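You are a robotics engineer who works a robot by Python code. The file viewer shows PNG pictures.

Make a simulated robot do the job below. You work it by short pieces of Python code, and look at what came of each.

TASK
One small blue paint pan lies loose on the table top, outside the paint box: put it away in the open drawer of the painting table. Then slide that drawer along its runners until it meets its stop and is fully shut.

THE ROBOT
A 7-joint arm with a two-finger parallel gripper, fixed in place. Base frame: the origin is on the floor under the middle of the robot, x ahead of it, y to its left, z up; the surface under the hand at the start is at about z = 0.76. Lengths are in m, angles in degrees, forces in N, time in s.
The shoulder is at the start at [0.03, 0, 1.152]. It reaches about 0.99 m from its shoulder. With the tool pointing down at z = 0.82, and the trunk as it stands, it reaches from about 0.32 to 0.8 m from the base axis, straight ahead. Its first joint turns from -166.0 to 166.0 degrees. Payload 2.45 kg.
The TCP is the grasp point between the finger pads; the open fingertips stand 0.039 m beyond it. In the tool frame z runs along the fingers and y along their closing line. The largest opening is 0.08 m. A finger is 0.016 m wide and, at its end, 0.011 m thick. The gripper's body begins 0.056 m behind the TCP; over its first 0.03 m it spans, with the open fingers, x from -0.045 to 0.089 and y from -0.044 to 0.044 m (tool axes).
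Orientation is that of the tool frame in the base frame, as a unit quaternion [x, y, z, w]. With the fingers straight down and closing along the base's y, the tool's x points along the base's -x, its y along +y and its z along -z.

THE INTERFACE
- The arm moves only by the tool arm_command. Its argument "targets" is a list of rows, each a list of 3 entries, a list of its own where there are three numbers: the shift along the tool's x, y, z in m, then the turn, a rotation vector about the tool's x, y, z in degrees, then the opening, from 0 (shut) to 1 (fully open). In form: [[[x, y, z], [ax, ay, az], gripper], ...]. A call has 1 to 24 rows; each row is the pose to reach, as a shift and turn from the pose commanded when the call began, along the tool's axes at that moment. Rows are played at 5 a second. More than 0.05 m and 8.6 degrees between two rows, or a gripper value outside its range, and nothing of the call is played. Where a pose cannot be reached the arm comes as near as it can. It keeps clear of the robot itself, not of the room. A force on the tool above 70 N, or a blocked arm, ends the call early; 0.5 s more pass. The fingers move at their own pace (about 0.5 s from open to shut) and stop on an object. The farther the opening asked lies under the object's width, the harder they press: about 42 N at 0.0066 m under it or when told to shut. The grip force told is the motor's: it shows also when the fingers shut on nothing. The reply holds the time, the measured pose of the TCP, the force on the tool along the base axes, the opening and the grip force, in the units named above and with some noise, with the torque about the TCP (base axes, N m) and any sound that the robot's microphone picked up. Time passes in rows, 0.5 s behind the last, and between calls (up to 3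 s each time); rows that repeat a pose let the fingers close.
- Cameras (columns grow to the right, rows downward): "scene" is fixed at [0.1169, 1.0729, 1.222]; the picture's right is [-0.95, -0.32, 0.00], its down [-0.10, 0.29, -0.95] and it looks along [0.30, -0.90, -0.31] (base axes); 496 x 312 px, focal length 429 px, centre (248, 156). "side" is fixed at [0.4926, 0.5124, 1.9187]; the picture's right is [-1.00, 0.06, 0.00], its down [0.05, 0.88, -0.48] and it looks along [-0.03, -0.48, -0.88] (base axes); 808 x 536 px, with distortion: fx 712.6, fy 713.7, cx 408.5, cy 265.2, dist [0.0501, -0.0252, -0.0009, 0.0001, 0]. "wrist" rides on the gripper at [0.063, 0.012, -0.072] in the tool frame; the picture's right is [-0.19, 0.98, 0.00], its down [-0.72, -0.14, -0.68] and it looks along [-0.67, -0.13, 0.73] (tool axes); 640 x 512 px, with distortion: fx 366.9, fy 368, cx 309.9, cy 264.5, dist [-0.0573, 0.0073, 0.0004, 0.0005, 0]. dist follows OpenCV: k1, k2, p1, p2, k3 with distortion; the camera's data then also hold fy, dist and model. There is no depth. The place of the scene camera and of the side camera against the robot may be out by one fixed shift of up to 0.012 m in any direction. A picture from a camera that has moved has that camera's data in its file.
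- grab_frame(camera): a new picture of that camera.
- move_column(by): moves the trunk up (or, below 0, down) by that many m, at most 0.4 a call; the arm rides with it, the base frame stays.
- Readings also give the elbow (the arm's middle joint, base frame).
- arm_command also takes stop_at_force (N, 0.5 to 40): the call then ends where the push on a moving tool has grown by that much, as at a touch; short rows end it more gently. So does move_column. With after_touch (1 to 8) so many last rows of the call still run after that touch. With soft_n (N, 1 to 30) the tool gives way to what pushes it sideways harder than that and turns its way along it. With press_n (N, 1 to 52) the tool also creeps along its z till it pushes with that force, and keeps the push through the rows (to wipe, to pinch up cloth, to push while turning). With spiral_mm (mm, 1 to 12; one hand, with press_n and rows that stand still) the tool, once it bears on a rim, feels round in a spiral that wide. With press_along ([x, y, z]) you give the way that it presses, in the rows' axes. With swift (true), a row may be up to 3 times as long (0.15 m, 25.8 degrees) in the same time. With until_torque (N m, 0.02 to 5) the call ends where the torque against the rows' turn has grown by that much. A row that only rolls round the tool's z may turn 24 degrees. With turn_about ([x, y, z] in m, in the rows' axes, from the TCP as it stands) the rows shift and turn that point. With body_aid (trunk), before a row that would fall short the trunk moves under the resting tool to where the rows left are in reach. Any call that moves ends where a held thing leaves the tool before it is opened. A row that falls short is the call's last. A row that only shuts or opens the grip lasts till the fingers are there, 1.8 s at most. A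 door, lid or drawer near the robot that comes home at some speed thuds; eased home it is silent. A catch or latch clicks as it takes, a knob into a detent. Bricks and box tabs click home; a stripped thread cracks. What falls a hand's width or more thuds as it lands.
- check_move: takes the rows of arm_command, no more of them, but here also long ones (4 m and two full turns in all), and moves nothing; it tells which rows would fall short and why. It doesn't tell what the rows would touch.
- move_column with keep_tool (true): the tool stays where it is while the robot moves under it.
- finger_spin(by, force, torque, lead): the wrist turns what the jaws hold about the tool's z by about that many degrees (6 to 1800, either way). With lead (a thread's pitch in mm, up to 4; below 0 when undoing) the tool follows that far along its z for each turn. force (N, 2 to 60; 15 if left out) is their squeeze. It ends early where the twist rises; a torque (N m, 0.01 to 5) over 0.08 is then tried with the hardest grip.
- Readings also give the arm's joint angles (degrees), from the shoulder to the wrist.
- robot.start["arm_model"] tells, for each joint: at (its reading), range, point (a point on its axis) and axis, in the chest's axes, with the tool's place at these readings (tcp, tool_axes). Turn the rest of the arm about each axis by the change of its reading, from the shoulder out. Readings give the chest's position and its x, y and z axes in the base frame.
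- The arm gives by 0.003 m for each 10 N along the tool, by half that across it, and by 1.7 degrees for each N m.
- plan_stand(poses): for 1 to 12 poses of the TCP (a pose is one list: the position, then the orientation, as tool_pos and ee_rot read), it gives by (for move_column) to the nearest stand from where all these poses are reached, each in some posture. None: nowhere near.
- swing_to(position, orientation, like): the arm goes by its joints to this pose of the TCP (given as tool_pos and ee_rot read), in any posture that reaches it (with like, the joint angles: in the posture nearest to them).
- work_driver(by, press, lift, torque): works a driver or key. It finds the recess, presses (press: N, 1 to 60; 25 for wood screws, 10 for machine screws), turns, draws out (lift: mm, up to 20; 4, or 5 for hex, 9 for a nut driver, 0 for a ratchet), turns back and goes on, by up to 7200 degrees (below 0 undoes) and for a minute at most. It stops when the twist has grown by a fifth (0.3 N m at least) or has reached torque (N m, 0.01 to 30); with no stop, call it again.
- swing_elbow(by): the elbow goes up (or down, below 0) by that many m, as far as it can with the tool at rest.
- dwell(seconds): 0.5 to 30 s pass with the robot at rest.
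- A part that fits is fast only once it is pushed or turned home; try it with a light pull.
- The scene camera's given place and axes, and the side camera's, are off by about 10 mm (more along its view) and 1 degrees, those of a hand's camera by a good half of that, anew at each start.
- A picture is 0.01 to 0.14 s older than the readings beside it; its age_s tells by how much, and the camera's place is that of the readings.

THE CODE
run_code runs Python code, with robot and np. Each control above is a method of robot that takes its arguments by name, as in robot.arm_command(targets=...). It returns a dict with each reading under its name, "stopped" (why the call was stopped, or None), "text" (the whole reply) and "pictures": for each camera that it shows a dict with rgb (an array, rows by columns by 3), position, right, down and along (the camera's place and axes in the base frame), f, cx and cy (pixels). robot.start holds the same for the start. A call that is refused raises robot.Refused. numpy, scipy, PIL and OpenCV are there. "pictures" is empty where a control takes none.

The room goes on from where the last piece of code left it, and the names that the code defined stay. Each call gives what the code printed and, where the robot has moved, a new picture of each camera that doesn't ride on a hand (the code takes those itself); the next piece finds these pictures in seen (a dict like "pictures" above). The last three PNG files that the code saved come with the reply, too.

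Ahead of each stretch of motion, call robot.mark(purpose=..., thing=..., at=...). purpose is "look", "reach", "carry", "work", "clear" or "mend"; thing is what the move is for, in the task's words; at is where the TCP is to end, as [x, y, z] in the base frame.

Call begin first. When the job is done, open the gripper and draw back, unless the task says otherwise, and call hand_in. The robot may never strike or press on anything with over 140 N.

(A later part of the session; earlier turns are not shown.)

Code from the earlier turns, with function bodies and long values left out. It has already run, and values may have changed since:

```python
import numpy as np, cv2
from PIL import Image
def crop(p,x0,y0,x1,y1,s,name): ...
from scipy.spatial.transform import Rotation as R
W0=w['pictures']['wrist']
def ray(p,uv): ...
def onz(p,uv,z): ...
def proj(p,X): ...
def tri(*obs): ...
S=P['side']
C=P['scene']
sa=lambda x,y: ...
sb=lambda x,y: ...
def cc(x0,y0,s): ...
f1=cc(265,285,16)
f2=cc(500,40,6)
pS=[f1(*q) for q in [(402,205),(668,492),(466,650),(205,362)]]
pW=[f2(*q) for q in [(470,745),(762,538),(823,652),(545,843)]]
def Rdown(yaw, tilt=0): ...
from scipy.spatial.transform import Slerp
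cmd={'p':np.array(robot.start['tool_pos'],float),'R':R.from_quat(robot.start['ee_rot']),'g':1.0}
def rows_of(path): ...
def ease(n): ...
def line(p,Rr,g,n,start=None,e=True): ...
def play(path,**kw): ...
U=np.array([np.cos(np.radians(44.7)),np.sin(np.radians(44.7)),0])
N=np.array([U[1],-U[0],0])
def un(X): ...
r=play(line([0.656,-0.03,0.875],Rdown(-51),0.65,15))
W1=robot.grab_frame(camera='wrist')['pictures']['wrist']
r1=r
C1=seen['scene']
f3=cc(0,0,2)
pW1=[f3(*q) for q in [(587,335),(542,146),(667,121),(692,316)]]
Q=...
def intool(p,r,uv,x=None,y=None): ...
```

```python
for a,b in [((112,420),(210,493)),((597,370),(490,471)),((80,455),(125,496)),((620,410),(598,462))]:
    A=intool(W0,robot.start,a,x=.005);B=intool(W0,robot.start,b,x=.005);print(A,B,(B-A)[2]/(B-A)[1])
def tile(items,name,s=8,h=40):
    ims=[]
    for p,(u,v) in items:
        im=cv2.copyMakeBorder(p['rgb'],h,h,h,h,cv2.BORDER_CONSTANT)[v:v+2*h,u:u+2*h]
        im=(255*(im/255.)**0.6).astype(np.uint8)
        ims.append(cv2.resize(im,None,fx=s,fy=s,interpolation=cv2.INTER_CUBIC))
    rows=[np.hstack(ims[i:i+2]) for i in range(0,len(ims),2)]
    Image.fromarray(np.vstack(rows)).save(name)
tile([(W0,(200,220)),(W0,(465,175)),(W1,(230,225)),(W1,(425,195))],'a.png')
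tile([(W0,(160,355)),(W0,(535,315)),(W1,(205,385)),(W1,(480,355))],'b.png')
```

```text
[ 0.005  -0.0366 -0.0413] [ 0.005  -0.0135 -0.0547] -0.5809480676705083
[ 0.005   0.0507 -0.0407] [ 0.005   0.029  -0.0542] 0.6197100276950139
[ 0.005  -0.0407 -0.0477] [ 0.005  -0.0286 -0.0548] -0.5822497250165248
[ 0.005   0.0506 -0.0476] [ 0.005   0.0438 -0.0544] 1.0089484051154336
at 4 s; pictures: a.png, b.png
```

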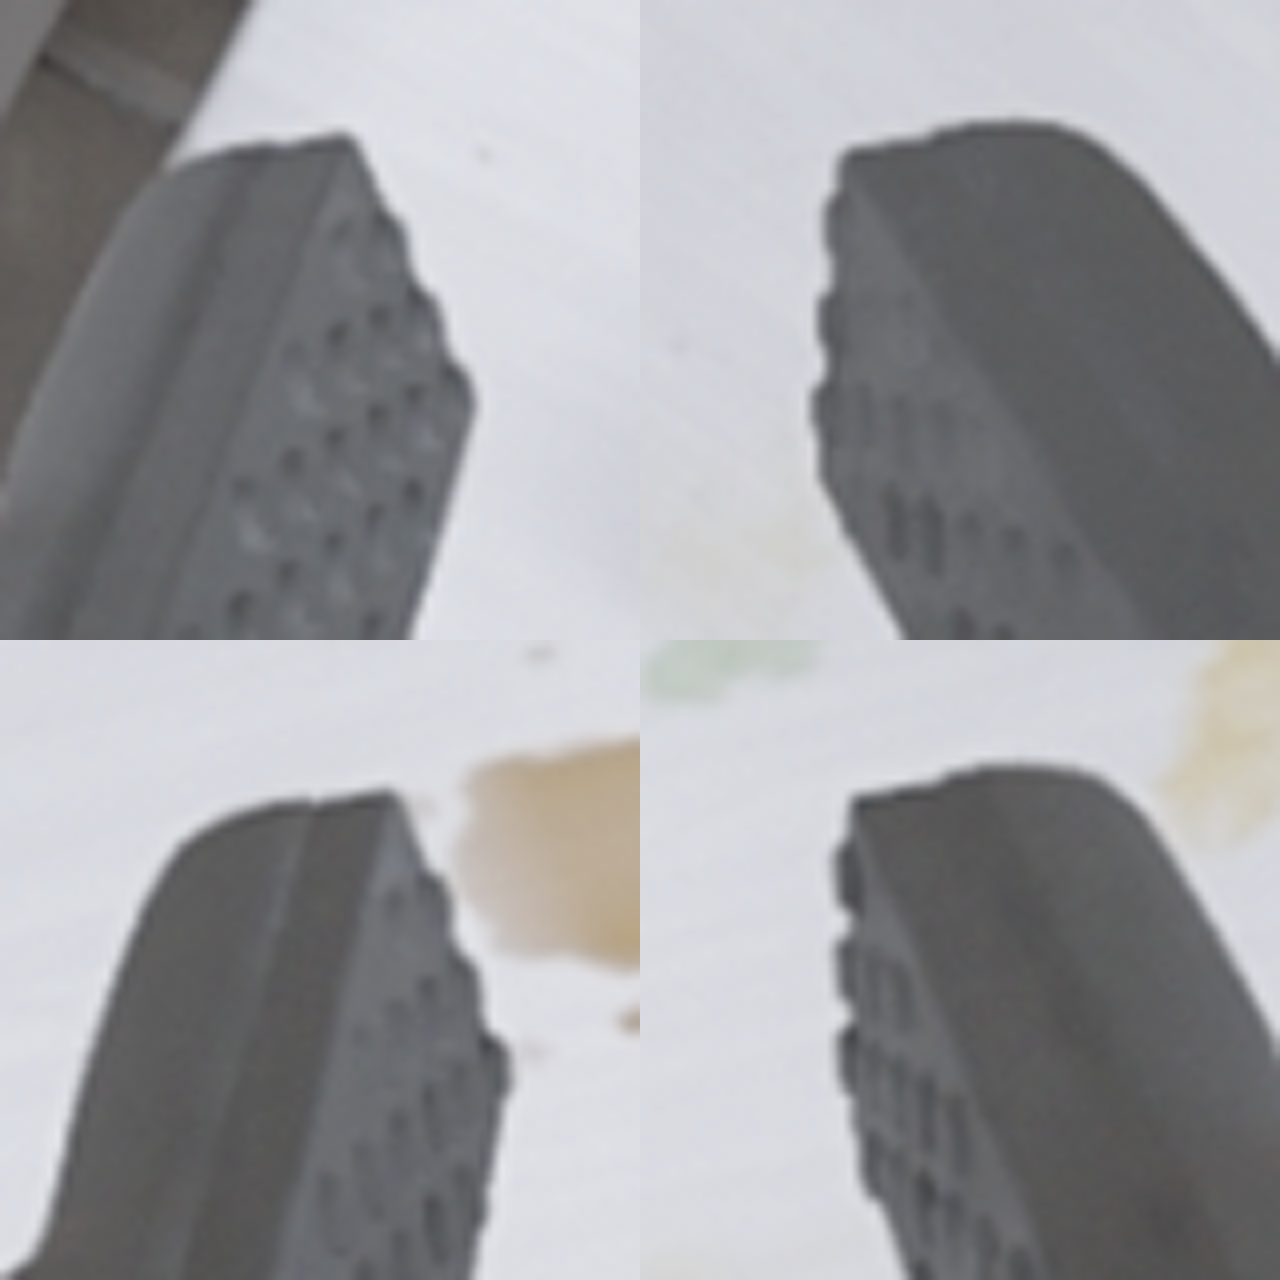

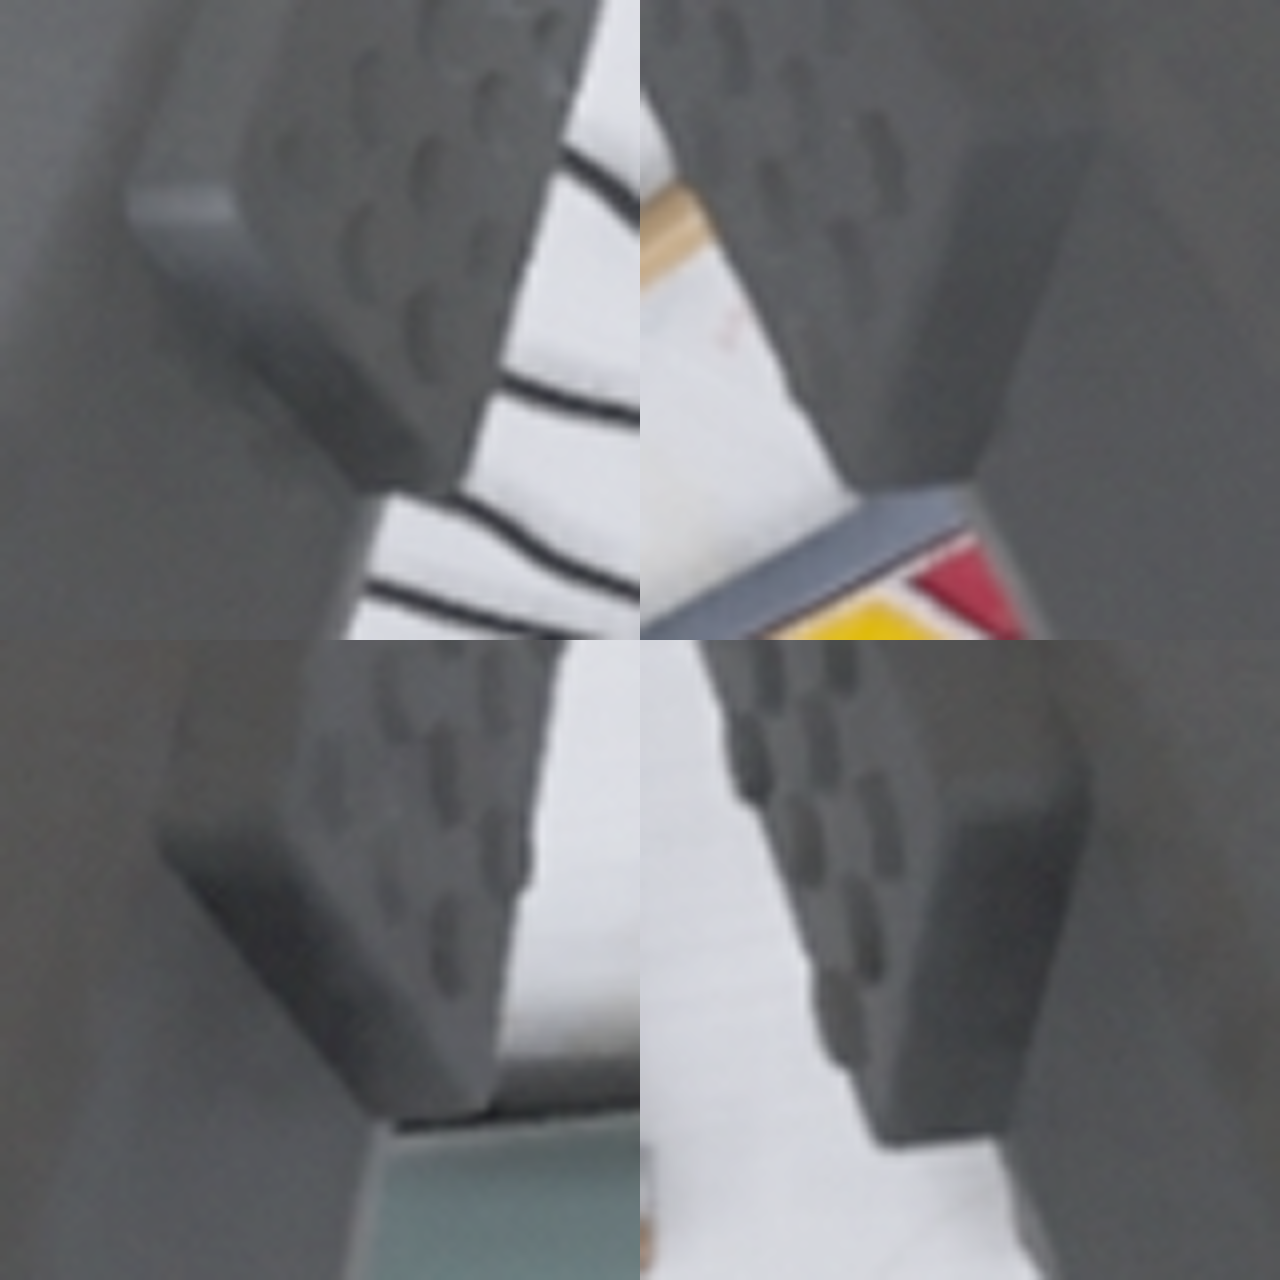

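```python
from scipy.optimize import least_squares
def tp(c,i,x,y): # tile pixel -> picture pixel
    return (c[0]-40+(x-640*(i%2)+.5)/8-.5, c[1]-40+(y-640*(i//2)+.5)/8-.5)
views={'W0':(W0,'w',robot.start),'W1':(W1,'w',r1),'S':(S,'s',None),'C':(C,'c',None)}
def corr(p,d):
    A=np.array([p['right'],p['down'],p['along']]).T
    q=dict(p);q['position']=np.array(p['position'])+A@d[:3]
    B=A@R.from_rotvec(d[3:]).as_matrix()
    q['right'],q['down'],q['along']=B.T
    return q
# wrist camera in tool frame
def toolcam(p,r):
    Ri=R.from_quat(r['ee_rot']).inv();q=dict(p)
    q['position']=Ri.apply(np.array(p['position'])-r['tool_pos'])
    for k in('right','down','along'):q[k]=Ri.apply(p[k])
    return q
t0,t1=toolcam(W0,robot.start),toolcam(W1,r1)
print(t0['position'],t1['position'],t0['along'],t1['along'],t0['right'],t1['right'])
TC=dict(t0);TC['position']=np.array([.063,.012,-.072])
for k in('right','down','along'):TC[k]=np.array(W0[k])*[-1,1,-1]
fing=[(.0799,-1,1,tp((200,220),0,350,133)),(.0799,1,1,tp((465,175),1,842,152)),(.0521,-1,1,tp((230,225),2,395,790)),(.0521,1,1,tp((425,195),3,852,797)),
      (.0799,-1,-1,tp((200,220),0,474,410)),(.0799,1,-1,tp((465,175),1,822,475)),(.0521,-1,-1,tp((230,225),2,510,1095))]
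root=[(.0799,-1,tp((160,355),0,458,495)),(.0799,1,tp((535,315),1,850,497)),(.0521,-1,tp((205,385),2,492,1115)),(.0521,1,tp((480,355),3,880,1150))]
pts={}
for i,(a,b,c) in enumerate(zip(pW,pW1,pS)): pts['pan%d'%i]={'W0':a,'W1':b,'S':c}
for i,(a,b) in enumerate([((127,815),(541,465)),((117,872),(573,477)),((345,760),(578,371)),((338,568),(448,346)),((311,683),(515,373)),((550,940),(808,300)),((552,1080),(925,322))]):
    pts['t%d'%i]={'W0':f2(*a),'W1':f3(*b)}
pts['t2']['S']=f1(376,124);pts['t3']['S']=f1(688,35);pts['t5']['S']=sa(332,311);pts['t6']['S']=sa(255,336);pts['t6']['C']=sb(393,183);pts['t5']['C']=sb(452,189)
pts['t0']['S']=sa(405,145);pts['t1']['S']=sa(382,156)
pts['t7']={'S':sa(436,171),'C':sb(567,160),'W0':f2(223,778),'W1':f3(553,423)}
pts['t8']={'S':(371.5,209.5),'W0':(373,24)}
pts['tcorner']={'S':(422.5,213),'C':sb(1016,140)}
pts['panc']={'S':sa(449,289),'C':sb(534,184),'W1':f3(624,237)}
pts['fL']={'S':sa(345,1074),'C':sb(163,490)};pts['fR']={'S':sa(1045,338),'C':sb(961,320)};pts['fbL']={'S':sa(377,1110),'C':sb(178,657)}
pts['hL']={'S':sa(697,840),'C':sb(524,525)};pts['hR']={'S':sa(850,678),'C':sb(706,483)}
pts['hrL']={'S':sa(648,797),'C':sb(503,499)};pts['hrR']={'S':sa(803,633),'C':sb(686,459)}
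pts['brush']={'S':sa(273,192),'C':sb(455,148),'W1':f3(767,497)}
pts['brush2']={'S':(165,232.5),'C':sb(332,66),'W1':f3(879,788),'W0':(418,330)}
pts['stamp']={'S':sa(820,376),'C':sb(777,335)}
pts['ink']={'S':sa(763,257),'W1':f3(201,99)}
pts['counter']={'S':(372,97),'W0':(137,92),'C':(281,110.3)}
names=list(pts)
def solve():
    X0=np.array([tri(*[(views[k][0],uv) for k,uv in pts[n].items()])[0] for n in names])
    def res(x):
        d={'w':x[0:6],'s':x[6:12],'c':x[12:18]}
        zt,slope,hw,gap,zr,hr,ztip=x[18:25];X=x[25:].reshape(-1,3)
        cams={k:corr(v[0],d[v[1]]) for k,v in views.items()}
        o=[d['w'][:3]/.005,d['w'][3:]/np.radians(.5),d['s'][:3]/.010,d['s'][3:]/np.radians(.8),d['c'][:3]/.010,d['c'][3:]/np.radians(.8),[(zt-.76)/.005,(hw-.007)/.001,gap/.001,(hr-.007)/.001,(ztip-.0385)/.001]]
        for n,Xi in zip(names,X):
            for k,uv in pts[n].items(): o.append((proj(cams[k],Xi)[0]-uv)/(1.0 if k[0]=='W' else .6))
            if n[0]=='t':o.append([(Xi[2]-zt)/.0003])
        tc=corr(TC,d['w'])
        for op,sy,sx,uv in fing:o.append((proj(tc,[sx*hw,sy*(op/2+gap),ztip-slope*(.08-op)])[0]-uv)/(.8 if sx>0 else 2.5))
        for op,sy,uv in root:o.append((proj(tc,[-hr,sy*(op/2+gap),zr-slope*(.08-op)])[0]-uv)/1.2)
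        return np.concatenate(o)
    x0=np.r_[np.zeros(18),.76,.31,.007,0,-.02,.007,.0385,X0.ravel()]
    s=least_squares(res,x0,loss='soft_l1',x_scale=.001)
    return s
s=solve();x=s.x
print(s.cost,len(s.fun),np.abs(s.fun).max());print(x[:18].reshape(3,6));print(x[18:25])
print('wrist cam in tool',corr(TC,x[:6])['position'])
XX=dict(zip(names,x[25:].reshape(-1,3)))
for n in names:print(n,XX[n],un(XX[n]))
Q=np.array([XX['pan%d'%i] for i in range(4)]);e=np.roll(Q,-1,0)-Q
print(Q.mean(0),np.linalg.norm(e,axis=1),np.degrees(np.arctan2(e[:,1],e[:,0])))
```

```text
[ 0.0655  0.0145 -0.0715] [ 0.0647  0.0135 -0.071 ] [-0.6685 -0.1325  0.7317] [-0.6688 -0.1298  0.7319] [-0.1939  0.981   0.0006] [-0.1928  0.9813 -0.0022]
47.471433817016774 201 9.594594305298283
[[-0.0057 -0.0038  0.0022  0.0098  0.0062  0.0031]
 [ 0.012   0.0051 -0.0068 -0.0009  0.0034  0.0015]
 [-0.006   0.0067  0.015   0.0053  0.0005 -0.0052]]
[ 0.7588  0.3045  0.0075  0.0005 -0.0201  0.0076  0.0383]
wrist cam in tool [ 0.0654  0.0067 -0.0678]
pan0 [ 0.6555 -0.0559  0.7673] [0.4266 0.5008 0.7673]
pan1 [ 0.6261 -0.0191  0.7673] [0.4316 0.454  0.7673]
pan2 [ 0.6481 -0.0017  0.7672] [0.4595 0.4571 0.7672]
pan3 [ 0.6767 -0.038   0.768 ] [0.4543 0.5031 0.768 ]
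t0 [ 0.6645 -0.1062  0.7588] [0.3976 0.5429 0.7588]
t1 [ 0.6756 -0.1057  0.7588] [0.4059 0.5504 0.7588]
t2 [ 0.6599 -0.071   0.7588] [0.4191 0.5147 0.7588]
t3 [ 0.6245 -0.0804  0.7589] [0.3873 0.4965 0.7589]
t4 [ 0.6443 -0.0799  0.7588] [0.4018 0.51   0.7588]
t5 [ 0.7045 -0.0233  0.7588] [0.4844 0.5121 0.7588]
t6 [ 0.7374 -0.0131  0.7588] [0.5149 0.528  0.7588]
t7 [ 0.6603 -0.0908  0.7588] [0.4055 0.529  0.7588]
t8 [ 0.5046 -0.2436  0.7588] [0.1873 0.5281 0.7588]
tcorner [ 0.4031 -0.2263  0.7588] [0.1273 0.4444 0.7588]
panc [ 0.6521 -0.029   0.7658] [0.4431 0.4793 0.7658]
fL [0.6943 0.2957 0.72  ] [0.7015 0.2781 0.72  ]
fR [ 0.3846 -0.0051  0.7263] [0.2698 0.2742 0.7263]
fbL [0.6962 0.2943 0.6282] [0.7018 0.2805 0.6282]
hL [0.5531 0.2006 0.677 ] [0.5342 0.2464 0.677 ]
hR [0.4825 0.1333 0.6785] [0.4367 0.2446 0.6785]
hrL [0.574  0.1807 0.6775] [0.5351 0.2753 0.6775]
hrR [0.5025 0.111  0.6779] [0.4352 0.2745 0.6779]
brush [ 0.7325 -0.0823  0.7624] [0.4628 0.5737 0.7624]
brush2 [ 0.8929 -0.2097  0.7633] [0.4872 0.7771 0.7633]
stamp [ 0.4891 -0.0024  0.7033] [0.3459 0.3458 0.7033]
ink [ 0.5142 -0.0917  0.6495] [0.301  0.4269 0.6495]
counter [ 0.4835 -0.3717  0.9132] [0.0823 0.6043 0.9132]
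[ 0.6516 -0.0287  0.7675] [0.0471 0.028  0.0463 0.0277] [ 128.586    38.3344  -51.7467 -139.999 ]
at 4 s; pictures: none, as the robot has not moved
```

```python
def wcam(p,pos,Rr):
    q=dict(p);q['position']=np.array(pos)+Rr.apply(TC['position']);return q
views['W0']=(wcam(W0,robot.start['tool_pos'],Rdown(0)),'w',None)
views['W1']=(wcam(W1,(cmd['p']+r1['tool_pos'])/2,Rdown(-51)),'w',None)
s=solve();x=s.x;XX=dict(zip(names,x[25:].reshape(-1,3)))
Q=np.array([XX['pan%d'%i] for i in range(4)]);pc=Q.mean(0);print(s.cost,pc,x[18:25])
assert np.linalg.norm(pc[:2]-[.6525,-.0315])<.003
robot.mark(purpose='reach',thing='blue paint pan',at=[float(pc[0]),float(pc[1]),0.783])
r2=play(line([pc[0],pc[1],0.793],Rdown(-51.5),0.5,7))
W2=robot.grab_frame(camera='wrist')['pictures']['wrist']
Image.fromarray(cv2.resize(W2['rgb'],None,fx=2,fy=2,interpolation=cv2.INTER_CUBIC)).save('w2.png')
print(cmd['p'],toolcam(W2,r2)['position'])
```

```text
46.78181762657013 [ 0.6515 -0.031   0.7683] [ 0.7595  0.306   0.0075  0.0005 -0.0201  0.0079  0.0383]
clock: 6.8
tool_pos: [0.6506, -0.0313, 0.7935]
ee_rot: [0.434, 0.901, -0.001, -0.002]
force: [0.1, 0.3, 0.4]
ft_torque: [0.01, -0.04, 0.0]
opening: 0.0387
gripper_force: 0.0
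joint angles: [-0.4, 64.9, -5.0, 82.0, 8.2, 33.7, 42.9]
elbow: [0.4121, 0.0002, 1.2866]
joints allow a turn about the tool's z of: [160.0, -260.0]
trunk travel left (down, up): [-0.18, 0.36]
chest position: [0.001, -0.001, 1.1512]
chest axes: [[1.0, 0.0, -0.0003], [0.0, 1.0, 0.0], [0.0003, 0.0, 1.0]]
[ 0.6515 -0.031   0.793 ] [ 0.0645  0.014  -0.0721]
at 7 s; pictures: scene, side, w2.png
```

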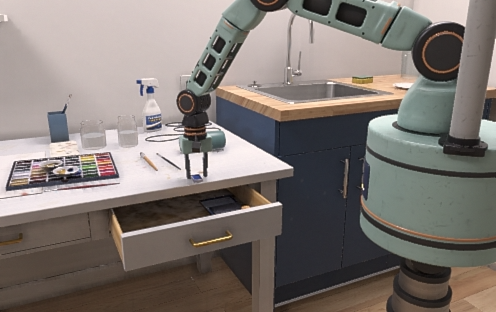

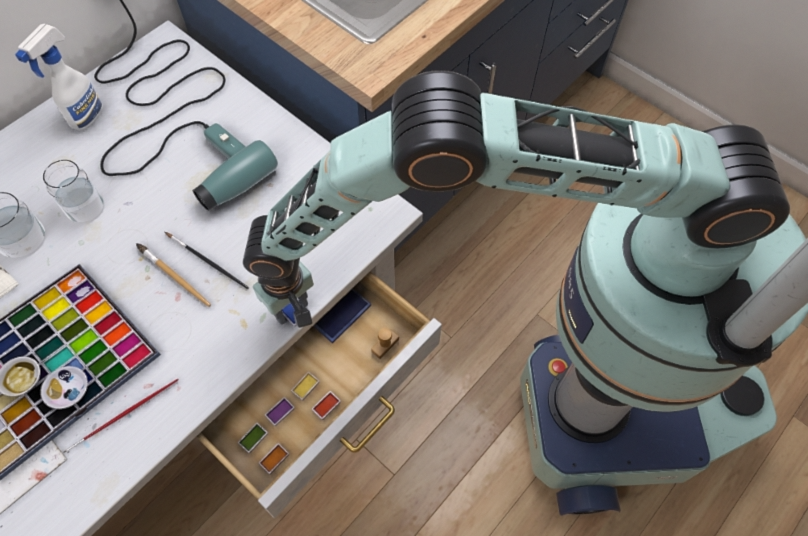

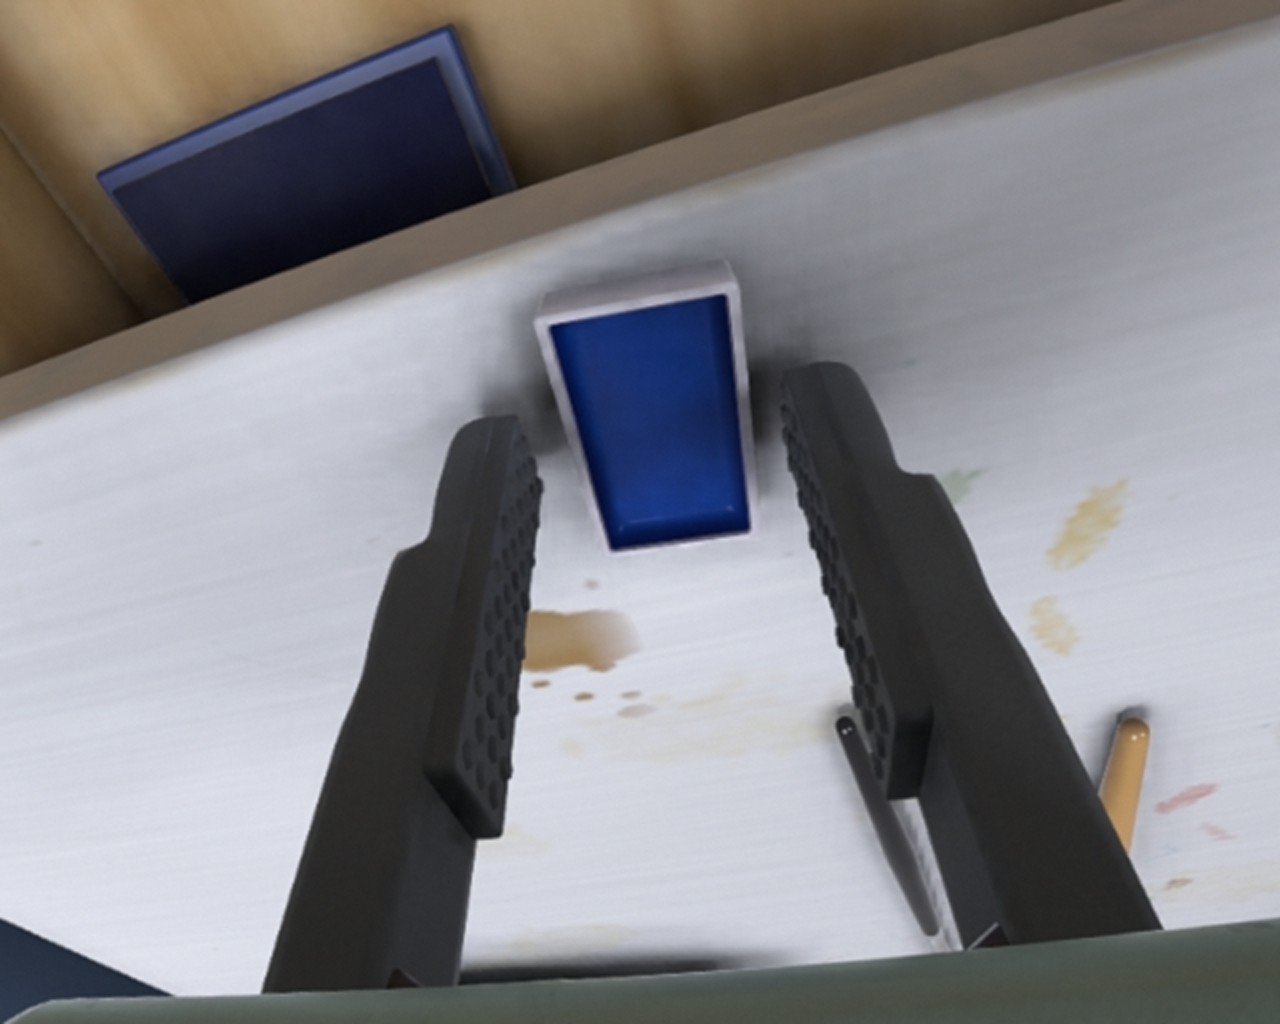

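```python
views['W2']=(wcam(W2,(cmd['p']+r2['tool_pos'])/2,cmd['R']),'w',None)
for n,q in {'pan0':(607,556),'pan1':(533,319),'pan2':(739,282),'pan3':(757,535),'t0':(541,684),'t1':(584,697),'t2':(591,584),'t6':(1088,525),'brush':(844,721),'ink':(97,175)}.items(): pts[n]['W2']=f3(*q)
pts['ink2']={'S':sa(610,406),'W2':f3(451,25)}
pts['t9']={'W1':f3(608,475),'W2':f3(631,694)}
del pts['t8']['S'],pts['t8']
names=list(pts)
fing+= [(.0387,-1,1,f3(517,415)),(.0387,1,1,f3(783,371))]
root+= [(.0387,-1,f3(501,837)),(.0387,1,f3(888,799))]
s=solve();x=s.x;XX=dict(zip(names,x[25:].reshape(-1,3)))
print(s.cost,x[:18].reshape(3,6),x[18:25])
cams={k:corr(v[0],{'w':x[0:6],'s':x[6:12],'c':x[12:18]}[v[1]]) for k,v in views.items()}
for n in names:print(n,XX[n],un(XX[n]),{k:np.round(proj(cams[k],XX[n])[0]-uv,1).tolist() for k,uv in pts[n].items()})
Q=np.array([XX['pan%d'%i] for i in range(4)]);print(Q.mean(0))
zt=x[18]
print('pan bottom corners',onz(cams['W2'],f3(545,294),zt),onz(cams['W2'],f3(727,260),zt))
print('edge',[un(onz(cams['W2'],f3(*q),zt)) for q in [(0,424),(640,205),(1270,15)]],un(onz(cams['S'],sa(0,812),zt)),un(onz(cams['S'],sa(850,0),zt)))
for nm,q,z in [('front inner L',sa(315,1042),.724),('front inner R',sa(1017,313),.724),('yellow',sa(501,584),.65),('yellow end',sa(536,546),.65),('red',sa(585,660),.65),('red end',sa(621,624),.65),('purple',sa(399,685),.65),('stamp',sa(768,435),.65),('stamp',sa(800,466),.65)]:
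    print(nm,un(onz(cams['S'],q,z)))
```

```text
46.69809095448719 [[-0.0061 -0.0032  0.0008  0.0139  0.0093  0.0016]
 [ 0.0128 -0.001  -0.0017 -0.0047  0.0024  0.0042]
 [-0.0071  0.0052  0.0206  0.0055  0.0013 -0.0046]] [ 0.7607  0.3057  0.0076  0.0009 -0.0207  0.0076  0.0384]
pan0 [ 0.6555 -0.0573  0.7686] [0.4256 0.5018 0.7686] {'W0': [-0.3, -0.1], 'W1': [0.8, -0.4], 'S': [-0.1, 0.4], 'W2': [-0.6, 0.4]}
pan1 [ 0.6258 -0.0209  0.7697] [0.4301 0.4551 0.7697] {'W0': [0.1, 0.0], 'W1': [0.1, 0.2], 'S': [-0.2, -0.3], 'W2': [-0.1, -0.3]}
pan2 [ 0.6477 -0.0035  0.7697] [0.4579 0.4581 0.7697] {'W0': [0.1, 0.2], 'W1': [0.3, 0.2], 'S': [-0.2, -0.3], 'W2': [-0.2, -0.3]}
pan3 [ 0.6761 -0.0398  0.7695] [0.4525 0.5039 0.7695] {'W0': [-0.4, -0.2], 'W1': [-0.5, -0.4], 'S': [0.3, -0.1], 'W2': [0.6, 0.3]}
t0 [ 0.6642 -0.1076  0.7607] [0.3964 0.5437 0.7607] {'W0': [0.0, 0.1], 'W1': [0.8, -0.2], 'S': [4.9, -0.6], 'W2': [0.0, 0.1]}
t1 [ 0.6752 -0.1074  0.7607] [0.4044 0.5512 0.7607] {'W0': [0.0, -0.1], 'W1': [0.7, -0.0], 'S': [4.6, -2.9], 'W2': [0.2, -0.2]}
t2 [ 0.6597 -0.0724  0.7607] [0.4179 0.5155 0.7607] {'W0': [-0.1, -0.2], 'W1': [0.4, -0.2], 'S': [-0.1, -0.0], 'W2': [-0.2, 0.1]}
t3 [ 0.6243 -0.082   0.7607] [0.386  0.4974 0.7607] {'W0': [-0.3, -0.2], 'W1': [0.3, -0.4], 'S': [0.0, -0.3]}
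t4 [ 0.6441 -0.0816  0.7607] [0.4004 0.511  0.7607] {'W0': [-0.1, -0.3], 'W1': [0.1, 0.0]}
t5 [ 0.704  -0.0249  0.7607] [0.483  0.5129 0.7607] {'W0': [0.3, 0.1], 'W1': [-0.4, 0.2], 'S': [-0.2, 0.4], 'C': [0.0, -0.1]}
t6 [ 0.7367 -0.0145  0.7607] [0.5135 0.5285 0.7607] {'W0': [0.4, -0.1], 'W1': [0.3, 0.5], 'S': [0.2, 0.7], 'C': [0.4, 0.9], 'W2': [-0.1, 0.2]}
t7 [ 0.6601 -0.0923  0.7607] [0.4043 0.5299 0.7607] {'S': [-0.7, 0.2], 'C': [-0.3, 0.2], 'W0': [0.2, 0.2], 'W1': [-1.1, -0.0]}
tcorner [ 0.4036 -0.2257  0.7607] [0.1282 0.4443 0.7607] {'S': [0.0, 0.0], 'C': [0.0, -0.2]}
panc [ 0.6517 -0.0308  0.7674] [0.4416 0.4803 0.7674] {'S': [-0.3, -0.5], 'C': [0.3, 0.1], 'W1': [0.1, -0.3]}
fL [0.6948 0.2926 0.7217] [0.6997 0.2807 0.7217] {'S': [-0.0, 0.0], 'C': [0.1, -0.0]}
fR [ 0.3856 -0.0059  0.7283] [0.27   0.2754 0.7283] {'S': [0.3, -0.1], 'C': [-0.7, 0.1]}
fbL [0.6967 0.2914 0.6304] [0.7002 0.2829 0.6304] {'S': [0.1, -0.1], 'C': [-0.2, 0.0]}
hL [0.5539 0.1984 0.679 ] [0.5332 0.2486 0.679 ] {'S': [-0.1, 0.1], 'C': [0.1, -0.0]}
hR [0.4834 0.1316 0.6806] [0.4362 0.2465 0.6806] {'S': [0.1, -0.1], 'C': [-0.2, 0.0]}
hrL [0.5747 0.1785 0.6795] [0.5341 0.2774 0.6795] {'S': [-0.1, 0.1], 'C': [0.2, -0.0]}
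hrR [0.5032 0.1094 0.68  ] [0.4346 0.2762 0.68  ] {'S': [0.2, -0.1], 'C': [-0.3, 0.0]}
brush [ 0.7318 -0.083   0.7648] [0.4618 0.5737 0.7648] {'S': [-0.3, 0.8], 'C': [-0.1, -0.3], 'W1': [0.0, 0.0], 'W2': [-0.4, 0.1]}
brush2 [ 0.8919 -0.2104  0.7649] [0.486  0.7769 0.7649] {'S': [-0.8, 0.4], 'C': [0.2, -0.1], 'W1': [-0.7, 0.5], 'W0': [0.3, -0.8]}
stamp [ 0.4897 -0.0034  0.7054] [0.3457 0.3469 0.7054] {'S': [-0.1, 0.1], 'C': [0.2, -0.0]}
ink [ 0.5146 -0.0929  0.6527] [0.3004 0.428  0.6527] {'S': [0.0, -1.0], 'W1': [0.3, -0.1], 'W2': [-0.1, -0.3]}
counter [ 0.4853 -0.3744  0.9139] [0.0816 0.6075 0.9139] {'S': [1.3, 4.4], 'W0': [-0.3, 0.5], 'C': [-0.1, -0.2]}
ink2 [ 0.5911 -0.0161  0.6541] [0.4088 0.4272 0.6541] {'S': [-0.2, 0.2], 'W2': [-0.2, 0.1]}
t9 [ 0.6844 -0.1015  0.7607] [0.4151 0.5536 0.7607] {'W1': [0.3, -0.1], 'W2': [-0.2, 0.1]}
[ 0.6513 -0.0304  0.7694]
pan bottom corners [ 0.6269 -0.0209  0.7607] [ 0.6476 -0.0043  0.7607]
edge [array([0.3335, 0.4486, 0.7607]), array([0.4476, 0.4478, 0.7607]), array([0.5265, 0.4468, 0.7607])] [0.7222 0.4502 0.7607] [0.2109 0.4484 0.7607]
front inner L [0.6991 0.2982 0.724 ]
front inner R [0.268  0.2944 0.724 ]
yellow [0.5039 0.4044 0.65  ]
yellow end [0.4802 0.4054 0.65  ]
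red [0.5038 0.3498 0.65  ]
red end [0.4808 0.3494 0.65  ]
purple [0.568 0.405 0.65 ]
stamp [0.368  0.3619 0.65  ]
stamp [0.3694 0.3399 0.65  ]
at 7 s; pictures: none, as the robot has not moved
```

```python
gx,gy=0.6515,-0.0306;Rg=cmd['R']
robot.mark(purpose='reach',thing='blue paint pan',at=[gx,gy,0.7847])
path=[([gx,gy,z],Rg,g) for z,g in [(0.791,.41),(0.788,.41),(0.7858,.41),(0.7847,.41),(0.7847,.285),(0.7847,.285),(0.7847,.285)]]
r3=play(path)
W3=robot.grab_frame(camera='wrist')['pictures']['wrist']
Image.fromarray(cv2.resize(W3['rgb'],None,fx=2,fy=2,interpolation=cv2.INTER_CUBIC)).save('w3.png')
```

```text
clock: 9.6
tool_pos: [0.6486, -0.0317, 0.7846]
ee_rot: [0.434, 0.901, 0.001, -0.001]
force: [-0.5, -0.2, 1.0]
mean force: [-0.03, 0.04, 0.15]
ft_torque: [0.01, 0.0, 0.0]
opening: 0.0287
gripper_force: 24.6
joint angles: [-0.2, 65.8, -4.8, 81.8, 8.3, 32.8, 42.7]
elbow: [0.4167, -0.0021, 1.2804]
joints allow a turn about the tool's z of: [160.0, -260.0]
trunk travel left (down, up): [-0.18, 0.36]
chest position: [0.001, -0.001, 1.1512]
chest axes: [[1.0, -0.0001, -0.0003], [0.0001, 1.0, 0.0], [0.0003, 0.0, 1.0]]
at 10 s; pictures: scene, side, w3.png
```

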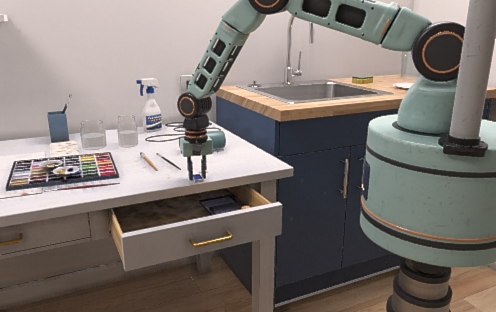

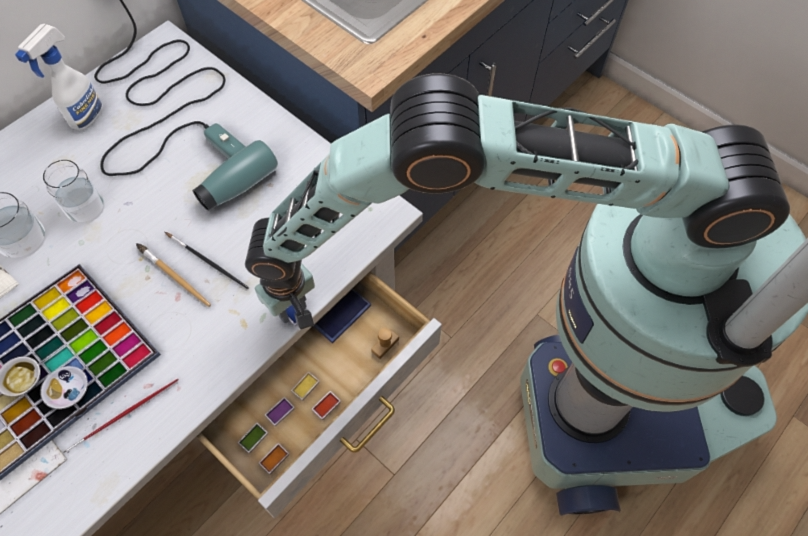

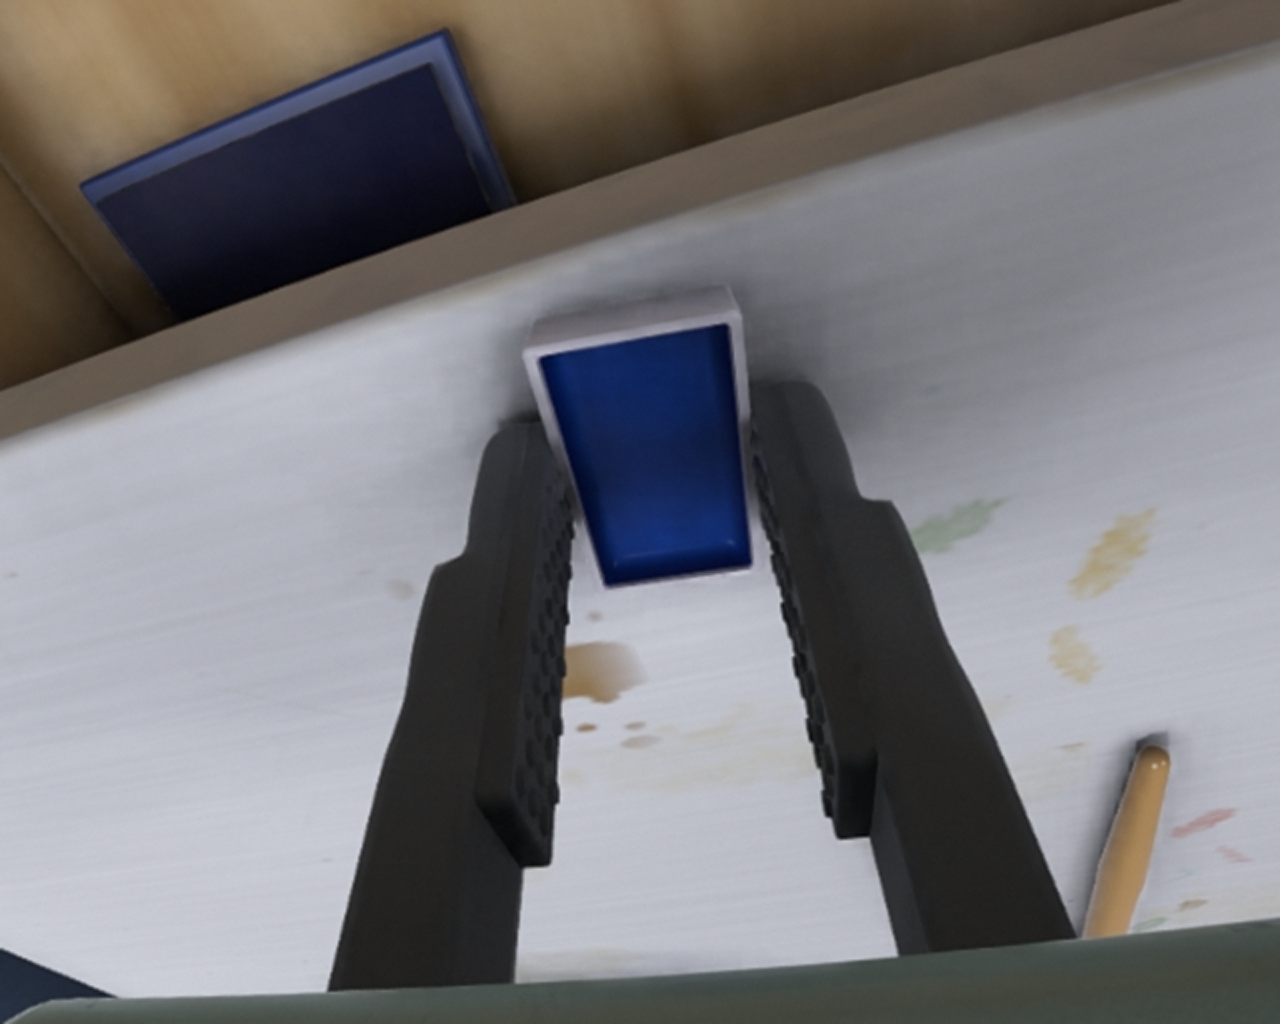

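```python
def B(u,n,z): return u*U+n*N+np.array([0,0,z])
def trap(n,a=3):
    v=np.minimum(1,np.minimum(np.arange(1,n+1),np.arange(n,0,-1))/(a+.0));return np.cumsum(v)/v.sum()
def bez(Ps,t):
    Ps=[np.array(p,float) for p in Ps]
    while len(Ps)>1: Ps=[a+(b-a)*t for a,b in zip(Ps[:-1],Ps[1:])]
    return Ps[0]
p0=cmd['p'].copy();u0,n0=0.439,0.372
ts=trap(17,4); ys=np.r_[0,trap(14,3),1,1]
path=[(bez([p0,p0+[0,0,.06],B(u0,n0,.85),B(u0,n0,.70)],t),Rdown(-51.5+96.2*y),.285) for t,y in zip(ts,ys)]
for p,_,_ in path:print(un(p))
c=robot.check_move(targets=rows_of(path));print(c['text'])
assert 'every row' in c['text']
robot.mark(purpose='carry',thing='blue paint pan',at=[float(v) for v in B(u0,n0,.664)])
r4=play(path)
W4=robot.grab_frame(camera='wrist')['pictures']['wrist']
Image.fromarray(cv2.resize(W4['rgb'],None,fx=2,fy=2,interpolation=cv2.INTER_CUBIC)).save('w4.png')
```

```text
[0.4416 0.4799 0.7879]
[0.4415 0.4791 0.7939]
[0.4415 0.4766 0.802 ]
[0.4413 0.4709 0.811 ]
[0.4412 0.4631 0.8179]
[0.4409 0.4537 0.8223]
[0.4407 0.4431 0.824 ]
[0.4404 0.4318 0.8228]
[0.4401 0.4202 0.8186]
[0.4399 0.4089 0.811 ]
[0.4396 0.3983 0.7998]
[0.4394 0.3889 0.785 ]
[0.4392 0.3811 0.7661]
[0.4391 0.3755 0.743 ]
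[0.439  0.3729 0.7228]
[0.439  0.3721 0.7079]
[0.439 0.372 0.7  ]
every row is in reach
clock: 13.7
tool_pos: [0.5735, 0.0471, 0.6999]
ee_rot: [-0.379, 0.925, 0.0, -0.001]
force: [-1.2, -0.5, -0.1]
ft_torque: [0.0, -0.03, -0.03]
opening: 0.0287
gripper_force: 24.9
joint angles: [1.8, 71.0, 8.8, 92.1, -26.8, 19.0, -17.9]
elbow: [0.4244, -0.0076, 1.2429]
joints allow a turn about the tool's z of: [260.0, -180.0]
trunk travel left (down, up): [-0.18, 0.36]
chest position: [0.0011, -0.001, 1.1512]
chest axes: [[1.0, -0.0001, -0.0004], [0.0001, 1.0, 0.0], [0.0004, 0.0, 1.0]]
at 14 s; pictures: scene, side, w4.png
```

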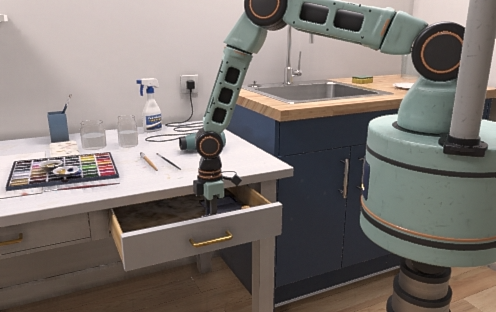

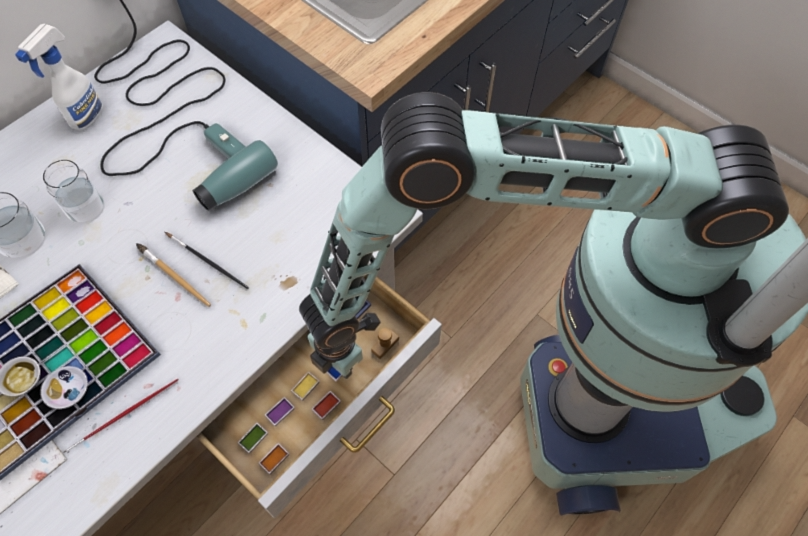

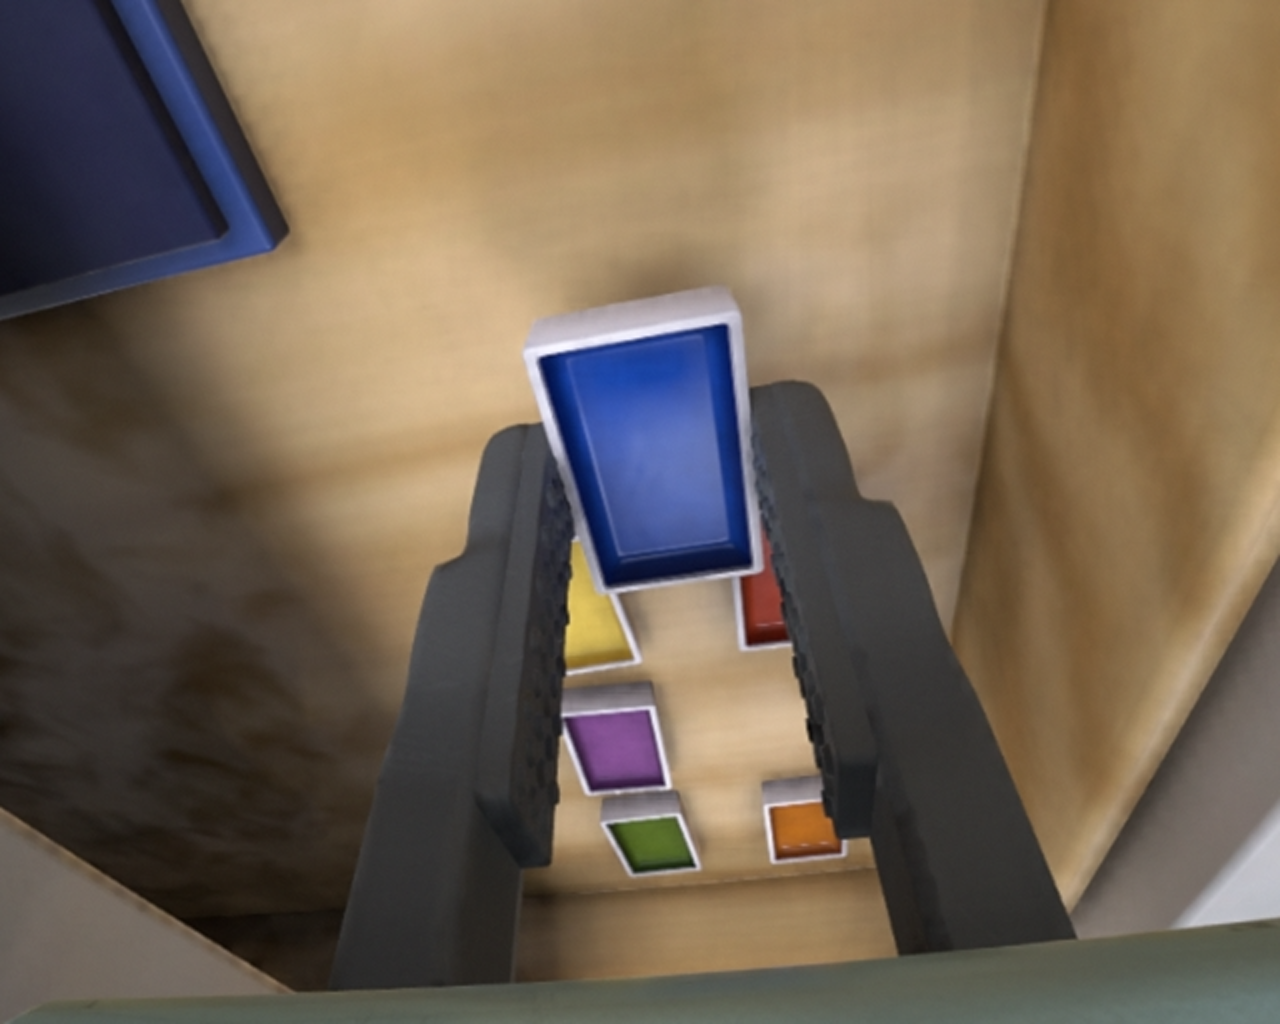

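```python
cw4=corr(wcam(W4,(cmd['p']+r4['tool_pos'])/2,cmd['R']),x[:6])
for nm,a,b in [('yellow',sa(487,641),(642,663)),('purple',sa(380,743),(672,790)),('green',sa(274,852),(702,870)),('red',sa(527,680),(740,651)),('orange',sa(315,892),(772,864))]:
    X,e=tri((cams['S'],a),(cw4,f3(*b)));print(nm,un(X),e)
X,e=tri((cams['W2'],f3(451,25)),(cw4,f3(275,249)));print('ink',un(X),e)
for z in (.638,.642,.646):print(z,un(onz(cw4,f3(289,232),z)),un(onz(cw4,f3(1000,335),z)))
crop(seen['side'],270,280,440,440,6,'a.png')
```

```text
yellow [0.5271 0.3888 0.65  ] [0.0009, 0.0009]
purple [0.5921 0.3905 0.6514] [0.001, 0.001]
green [0.6562 0.3891 0.6513] [0.0019, 0.0019]
red [0.5278 0.3627 0.6495] [0.0005, 0.0005]
orange [0.6559 0.3626 0.6517] [0.0019, 0.0019]
ink [0.4076 0.4279 0.6498] [0.0006, 0.0006]
0.638 [0.4082 0.4307 0.638 ] [0.4542 0.3027 0.638 ]
0.642 [0.4072 0.4287 0.642 ] [0.4518 0.3046 0.642 ]
0.646 [0.4061 0.4266 0.646 ] [0.4493 0.3065 0.646 ]
at 14 s; pictures: a.png
```

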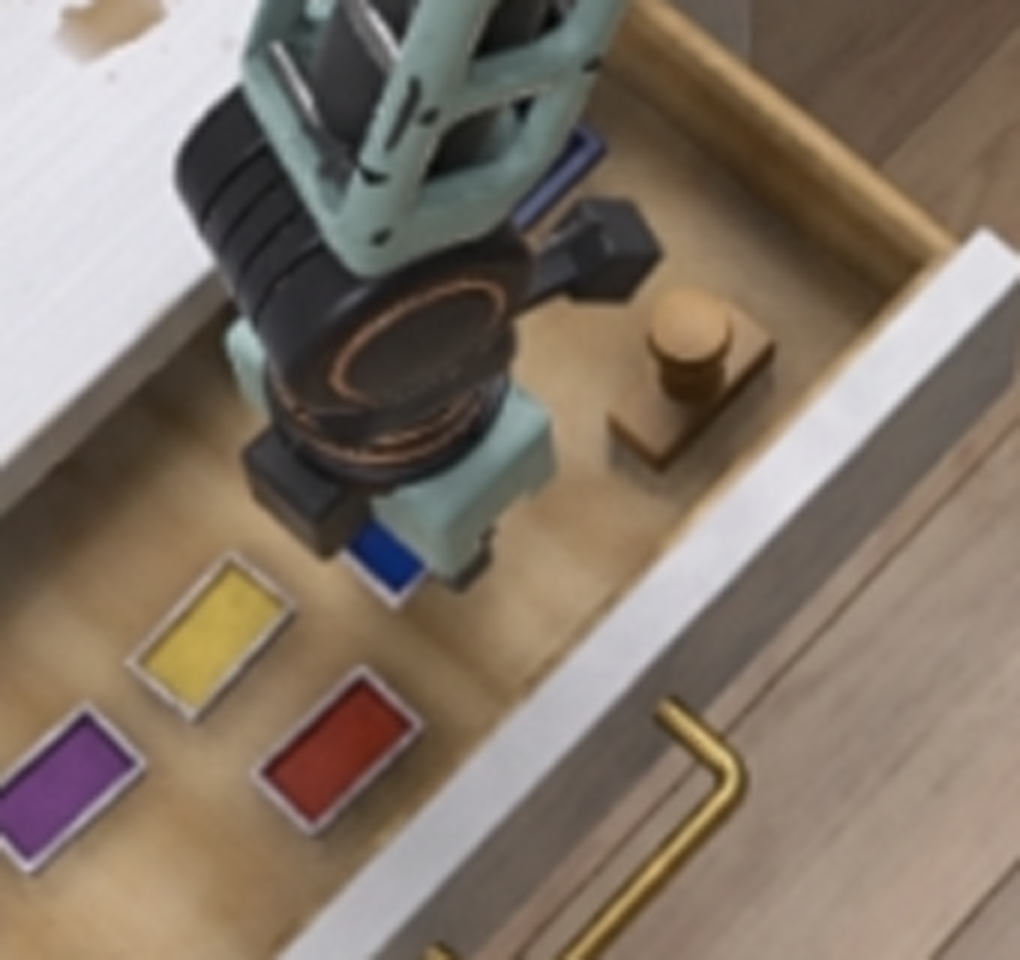

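```python
Rp=cmd['R']
robot.mark(purpose='carry',thing='blue paint pan',at=[float(v) for v in B(u0,n0,.665)])
path=[(B(u0,n0,z),Rp,.285) for z in [.695,.690,.685,.680,.675,.671,.6685,.667,.666,.665,.664,.663,.662,.661]]
r5=play(path,stop_at_force=2.5)
W5=robot.grab_frame(camera='wrist')['pictures']['wrist']
Image.fromarray(cv2.resize(W5['rgb'],None,fx=2,fy=2,interpolation=cv2.INTER_CUBIC)).save('w5.png')
```

```text
clock: 16.2
tool_pos: [0.573, 0.046, 0.6676]
ee_rot: [-0.378, 0.926, -0.001, -0.002]
force: [-0.1, -0.1, -1.3]
ft_torque: [0.04, 0.02, -0.01]
opening: 0.0287
gripper_force: 24.5
joint angles: [1.3, 75.2, 8.2, 88.9, -26.9, 18.0, -17.9]
elbow: [0.4306, -0.0011, 1.2175]
joints allow a turn about the tool's z of: [260.0, -180.0]
trunk travel left (down, up): [-0.18, 0.36]
chest position: [0.001, -0.001, 1.1511]
chest axes: [[1.0, -0.0001, -0.0003], [0.0001, 1.0, 0.0], [0.0003, 0.0, 1.0]]
stopped in row 10: the force on the tool changed by as much as was asked; the commanded pose now lies on the row's line, as far along as the tool got
at 16 s; pictures: scene, side, w5.png
```

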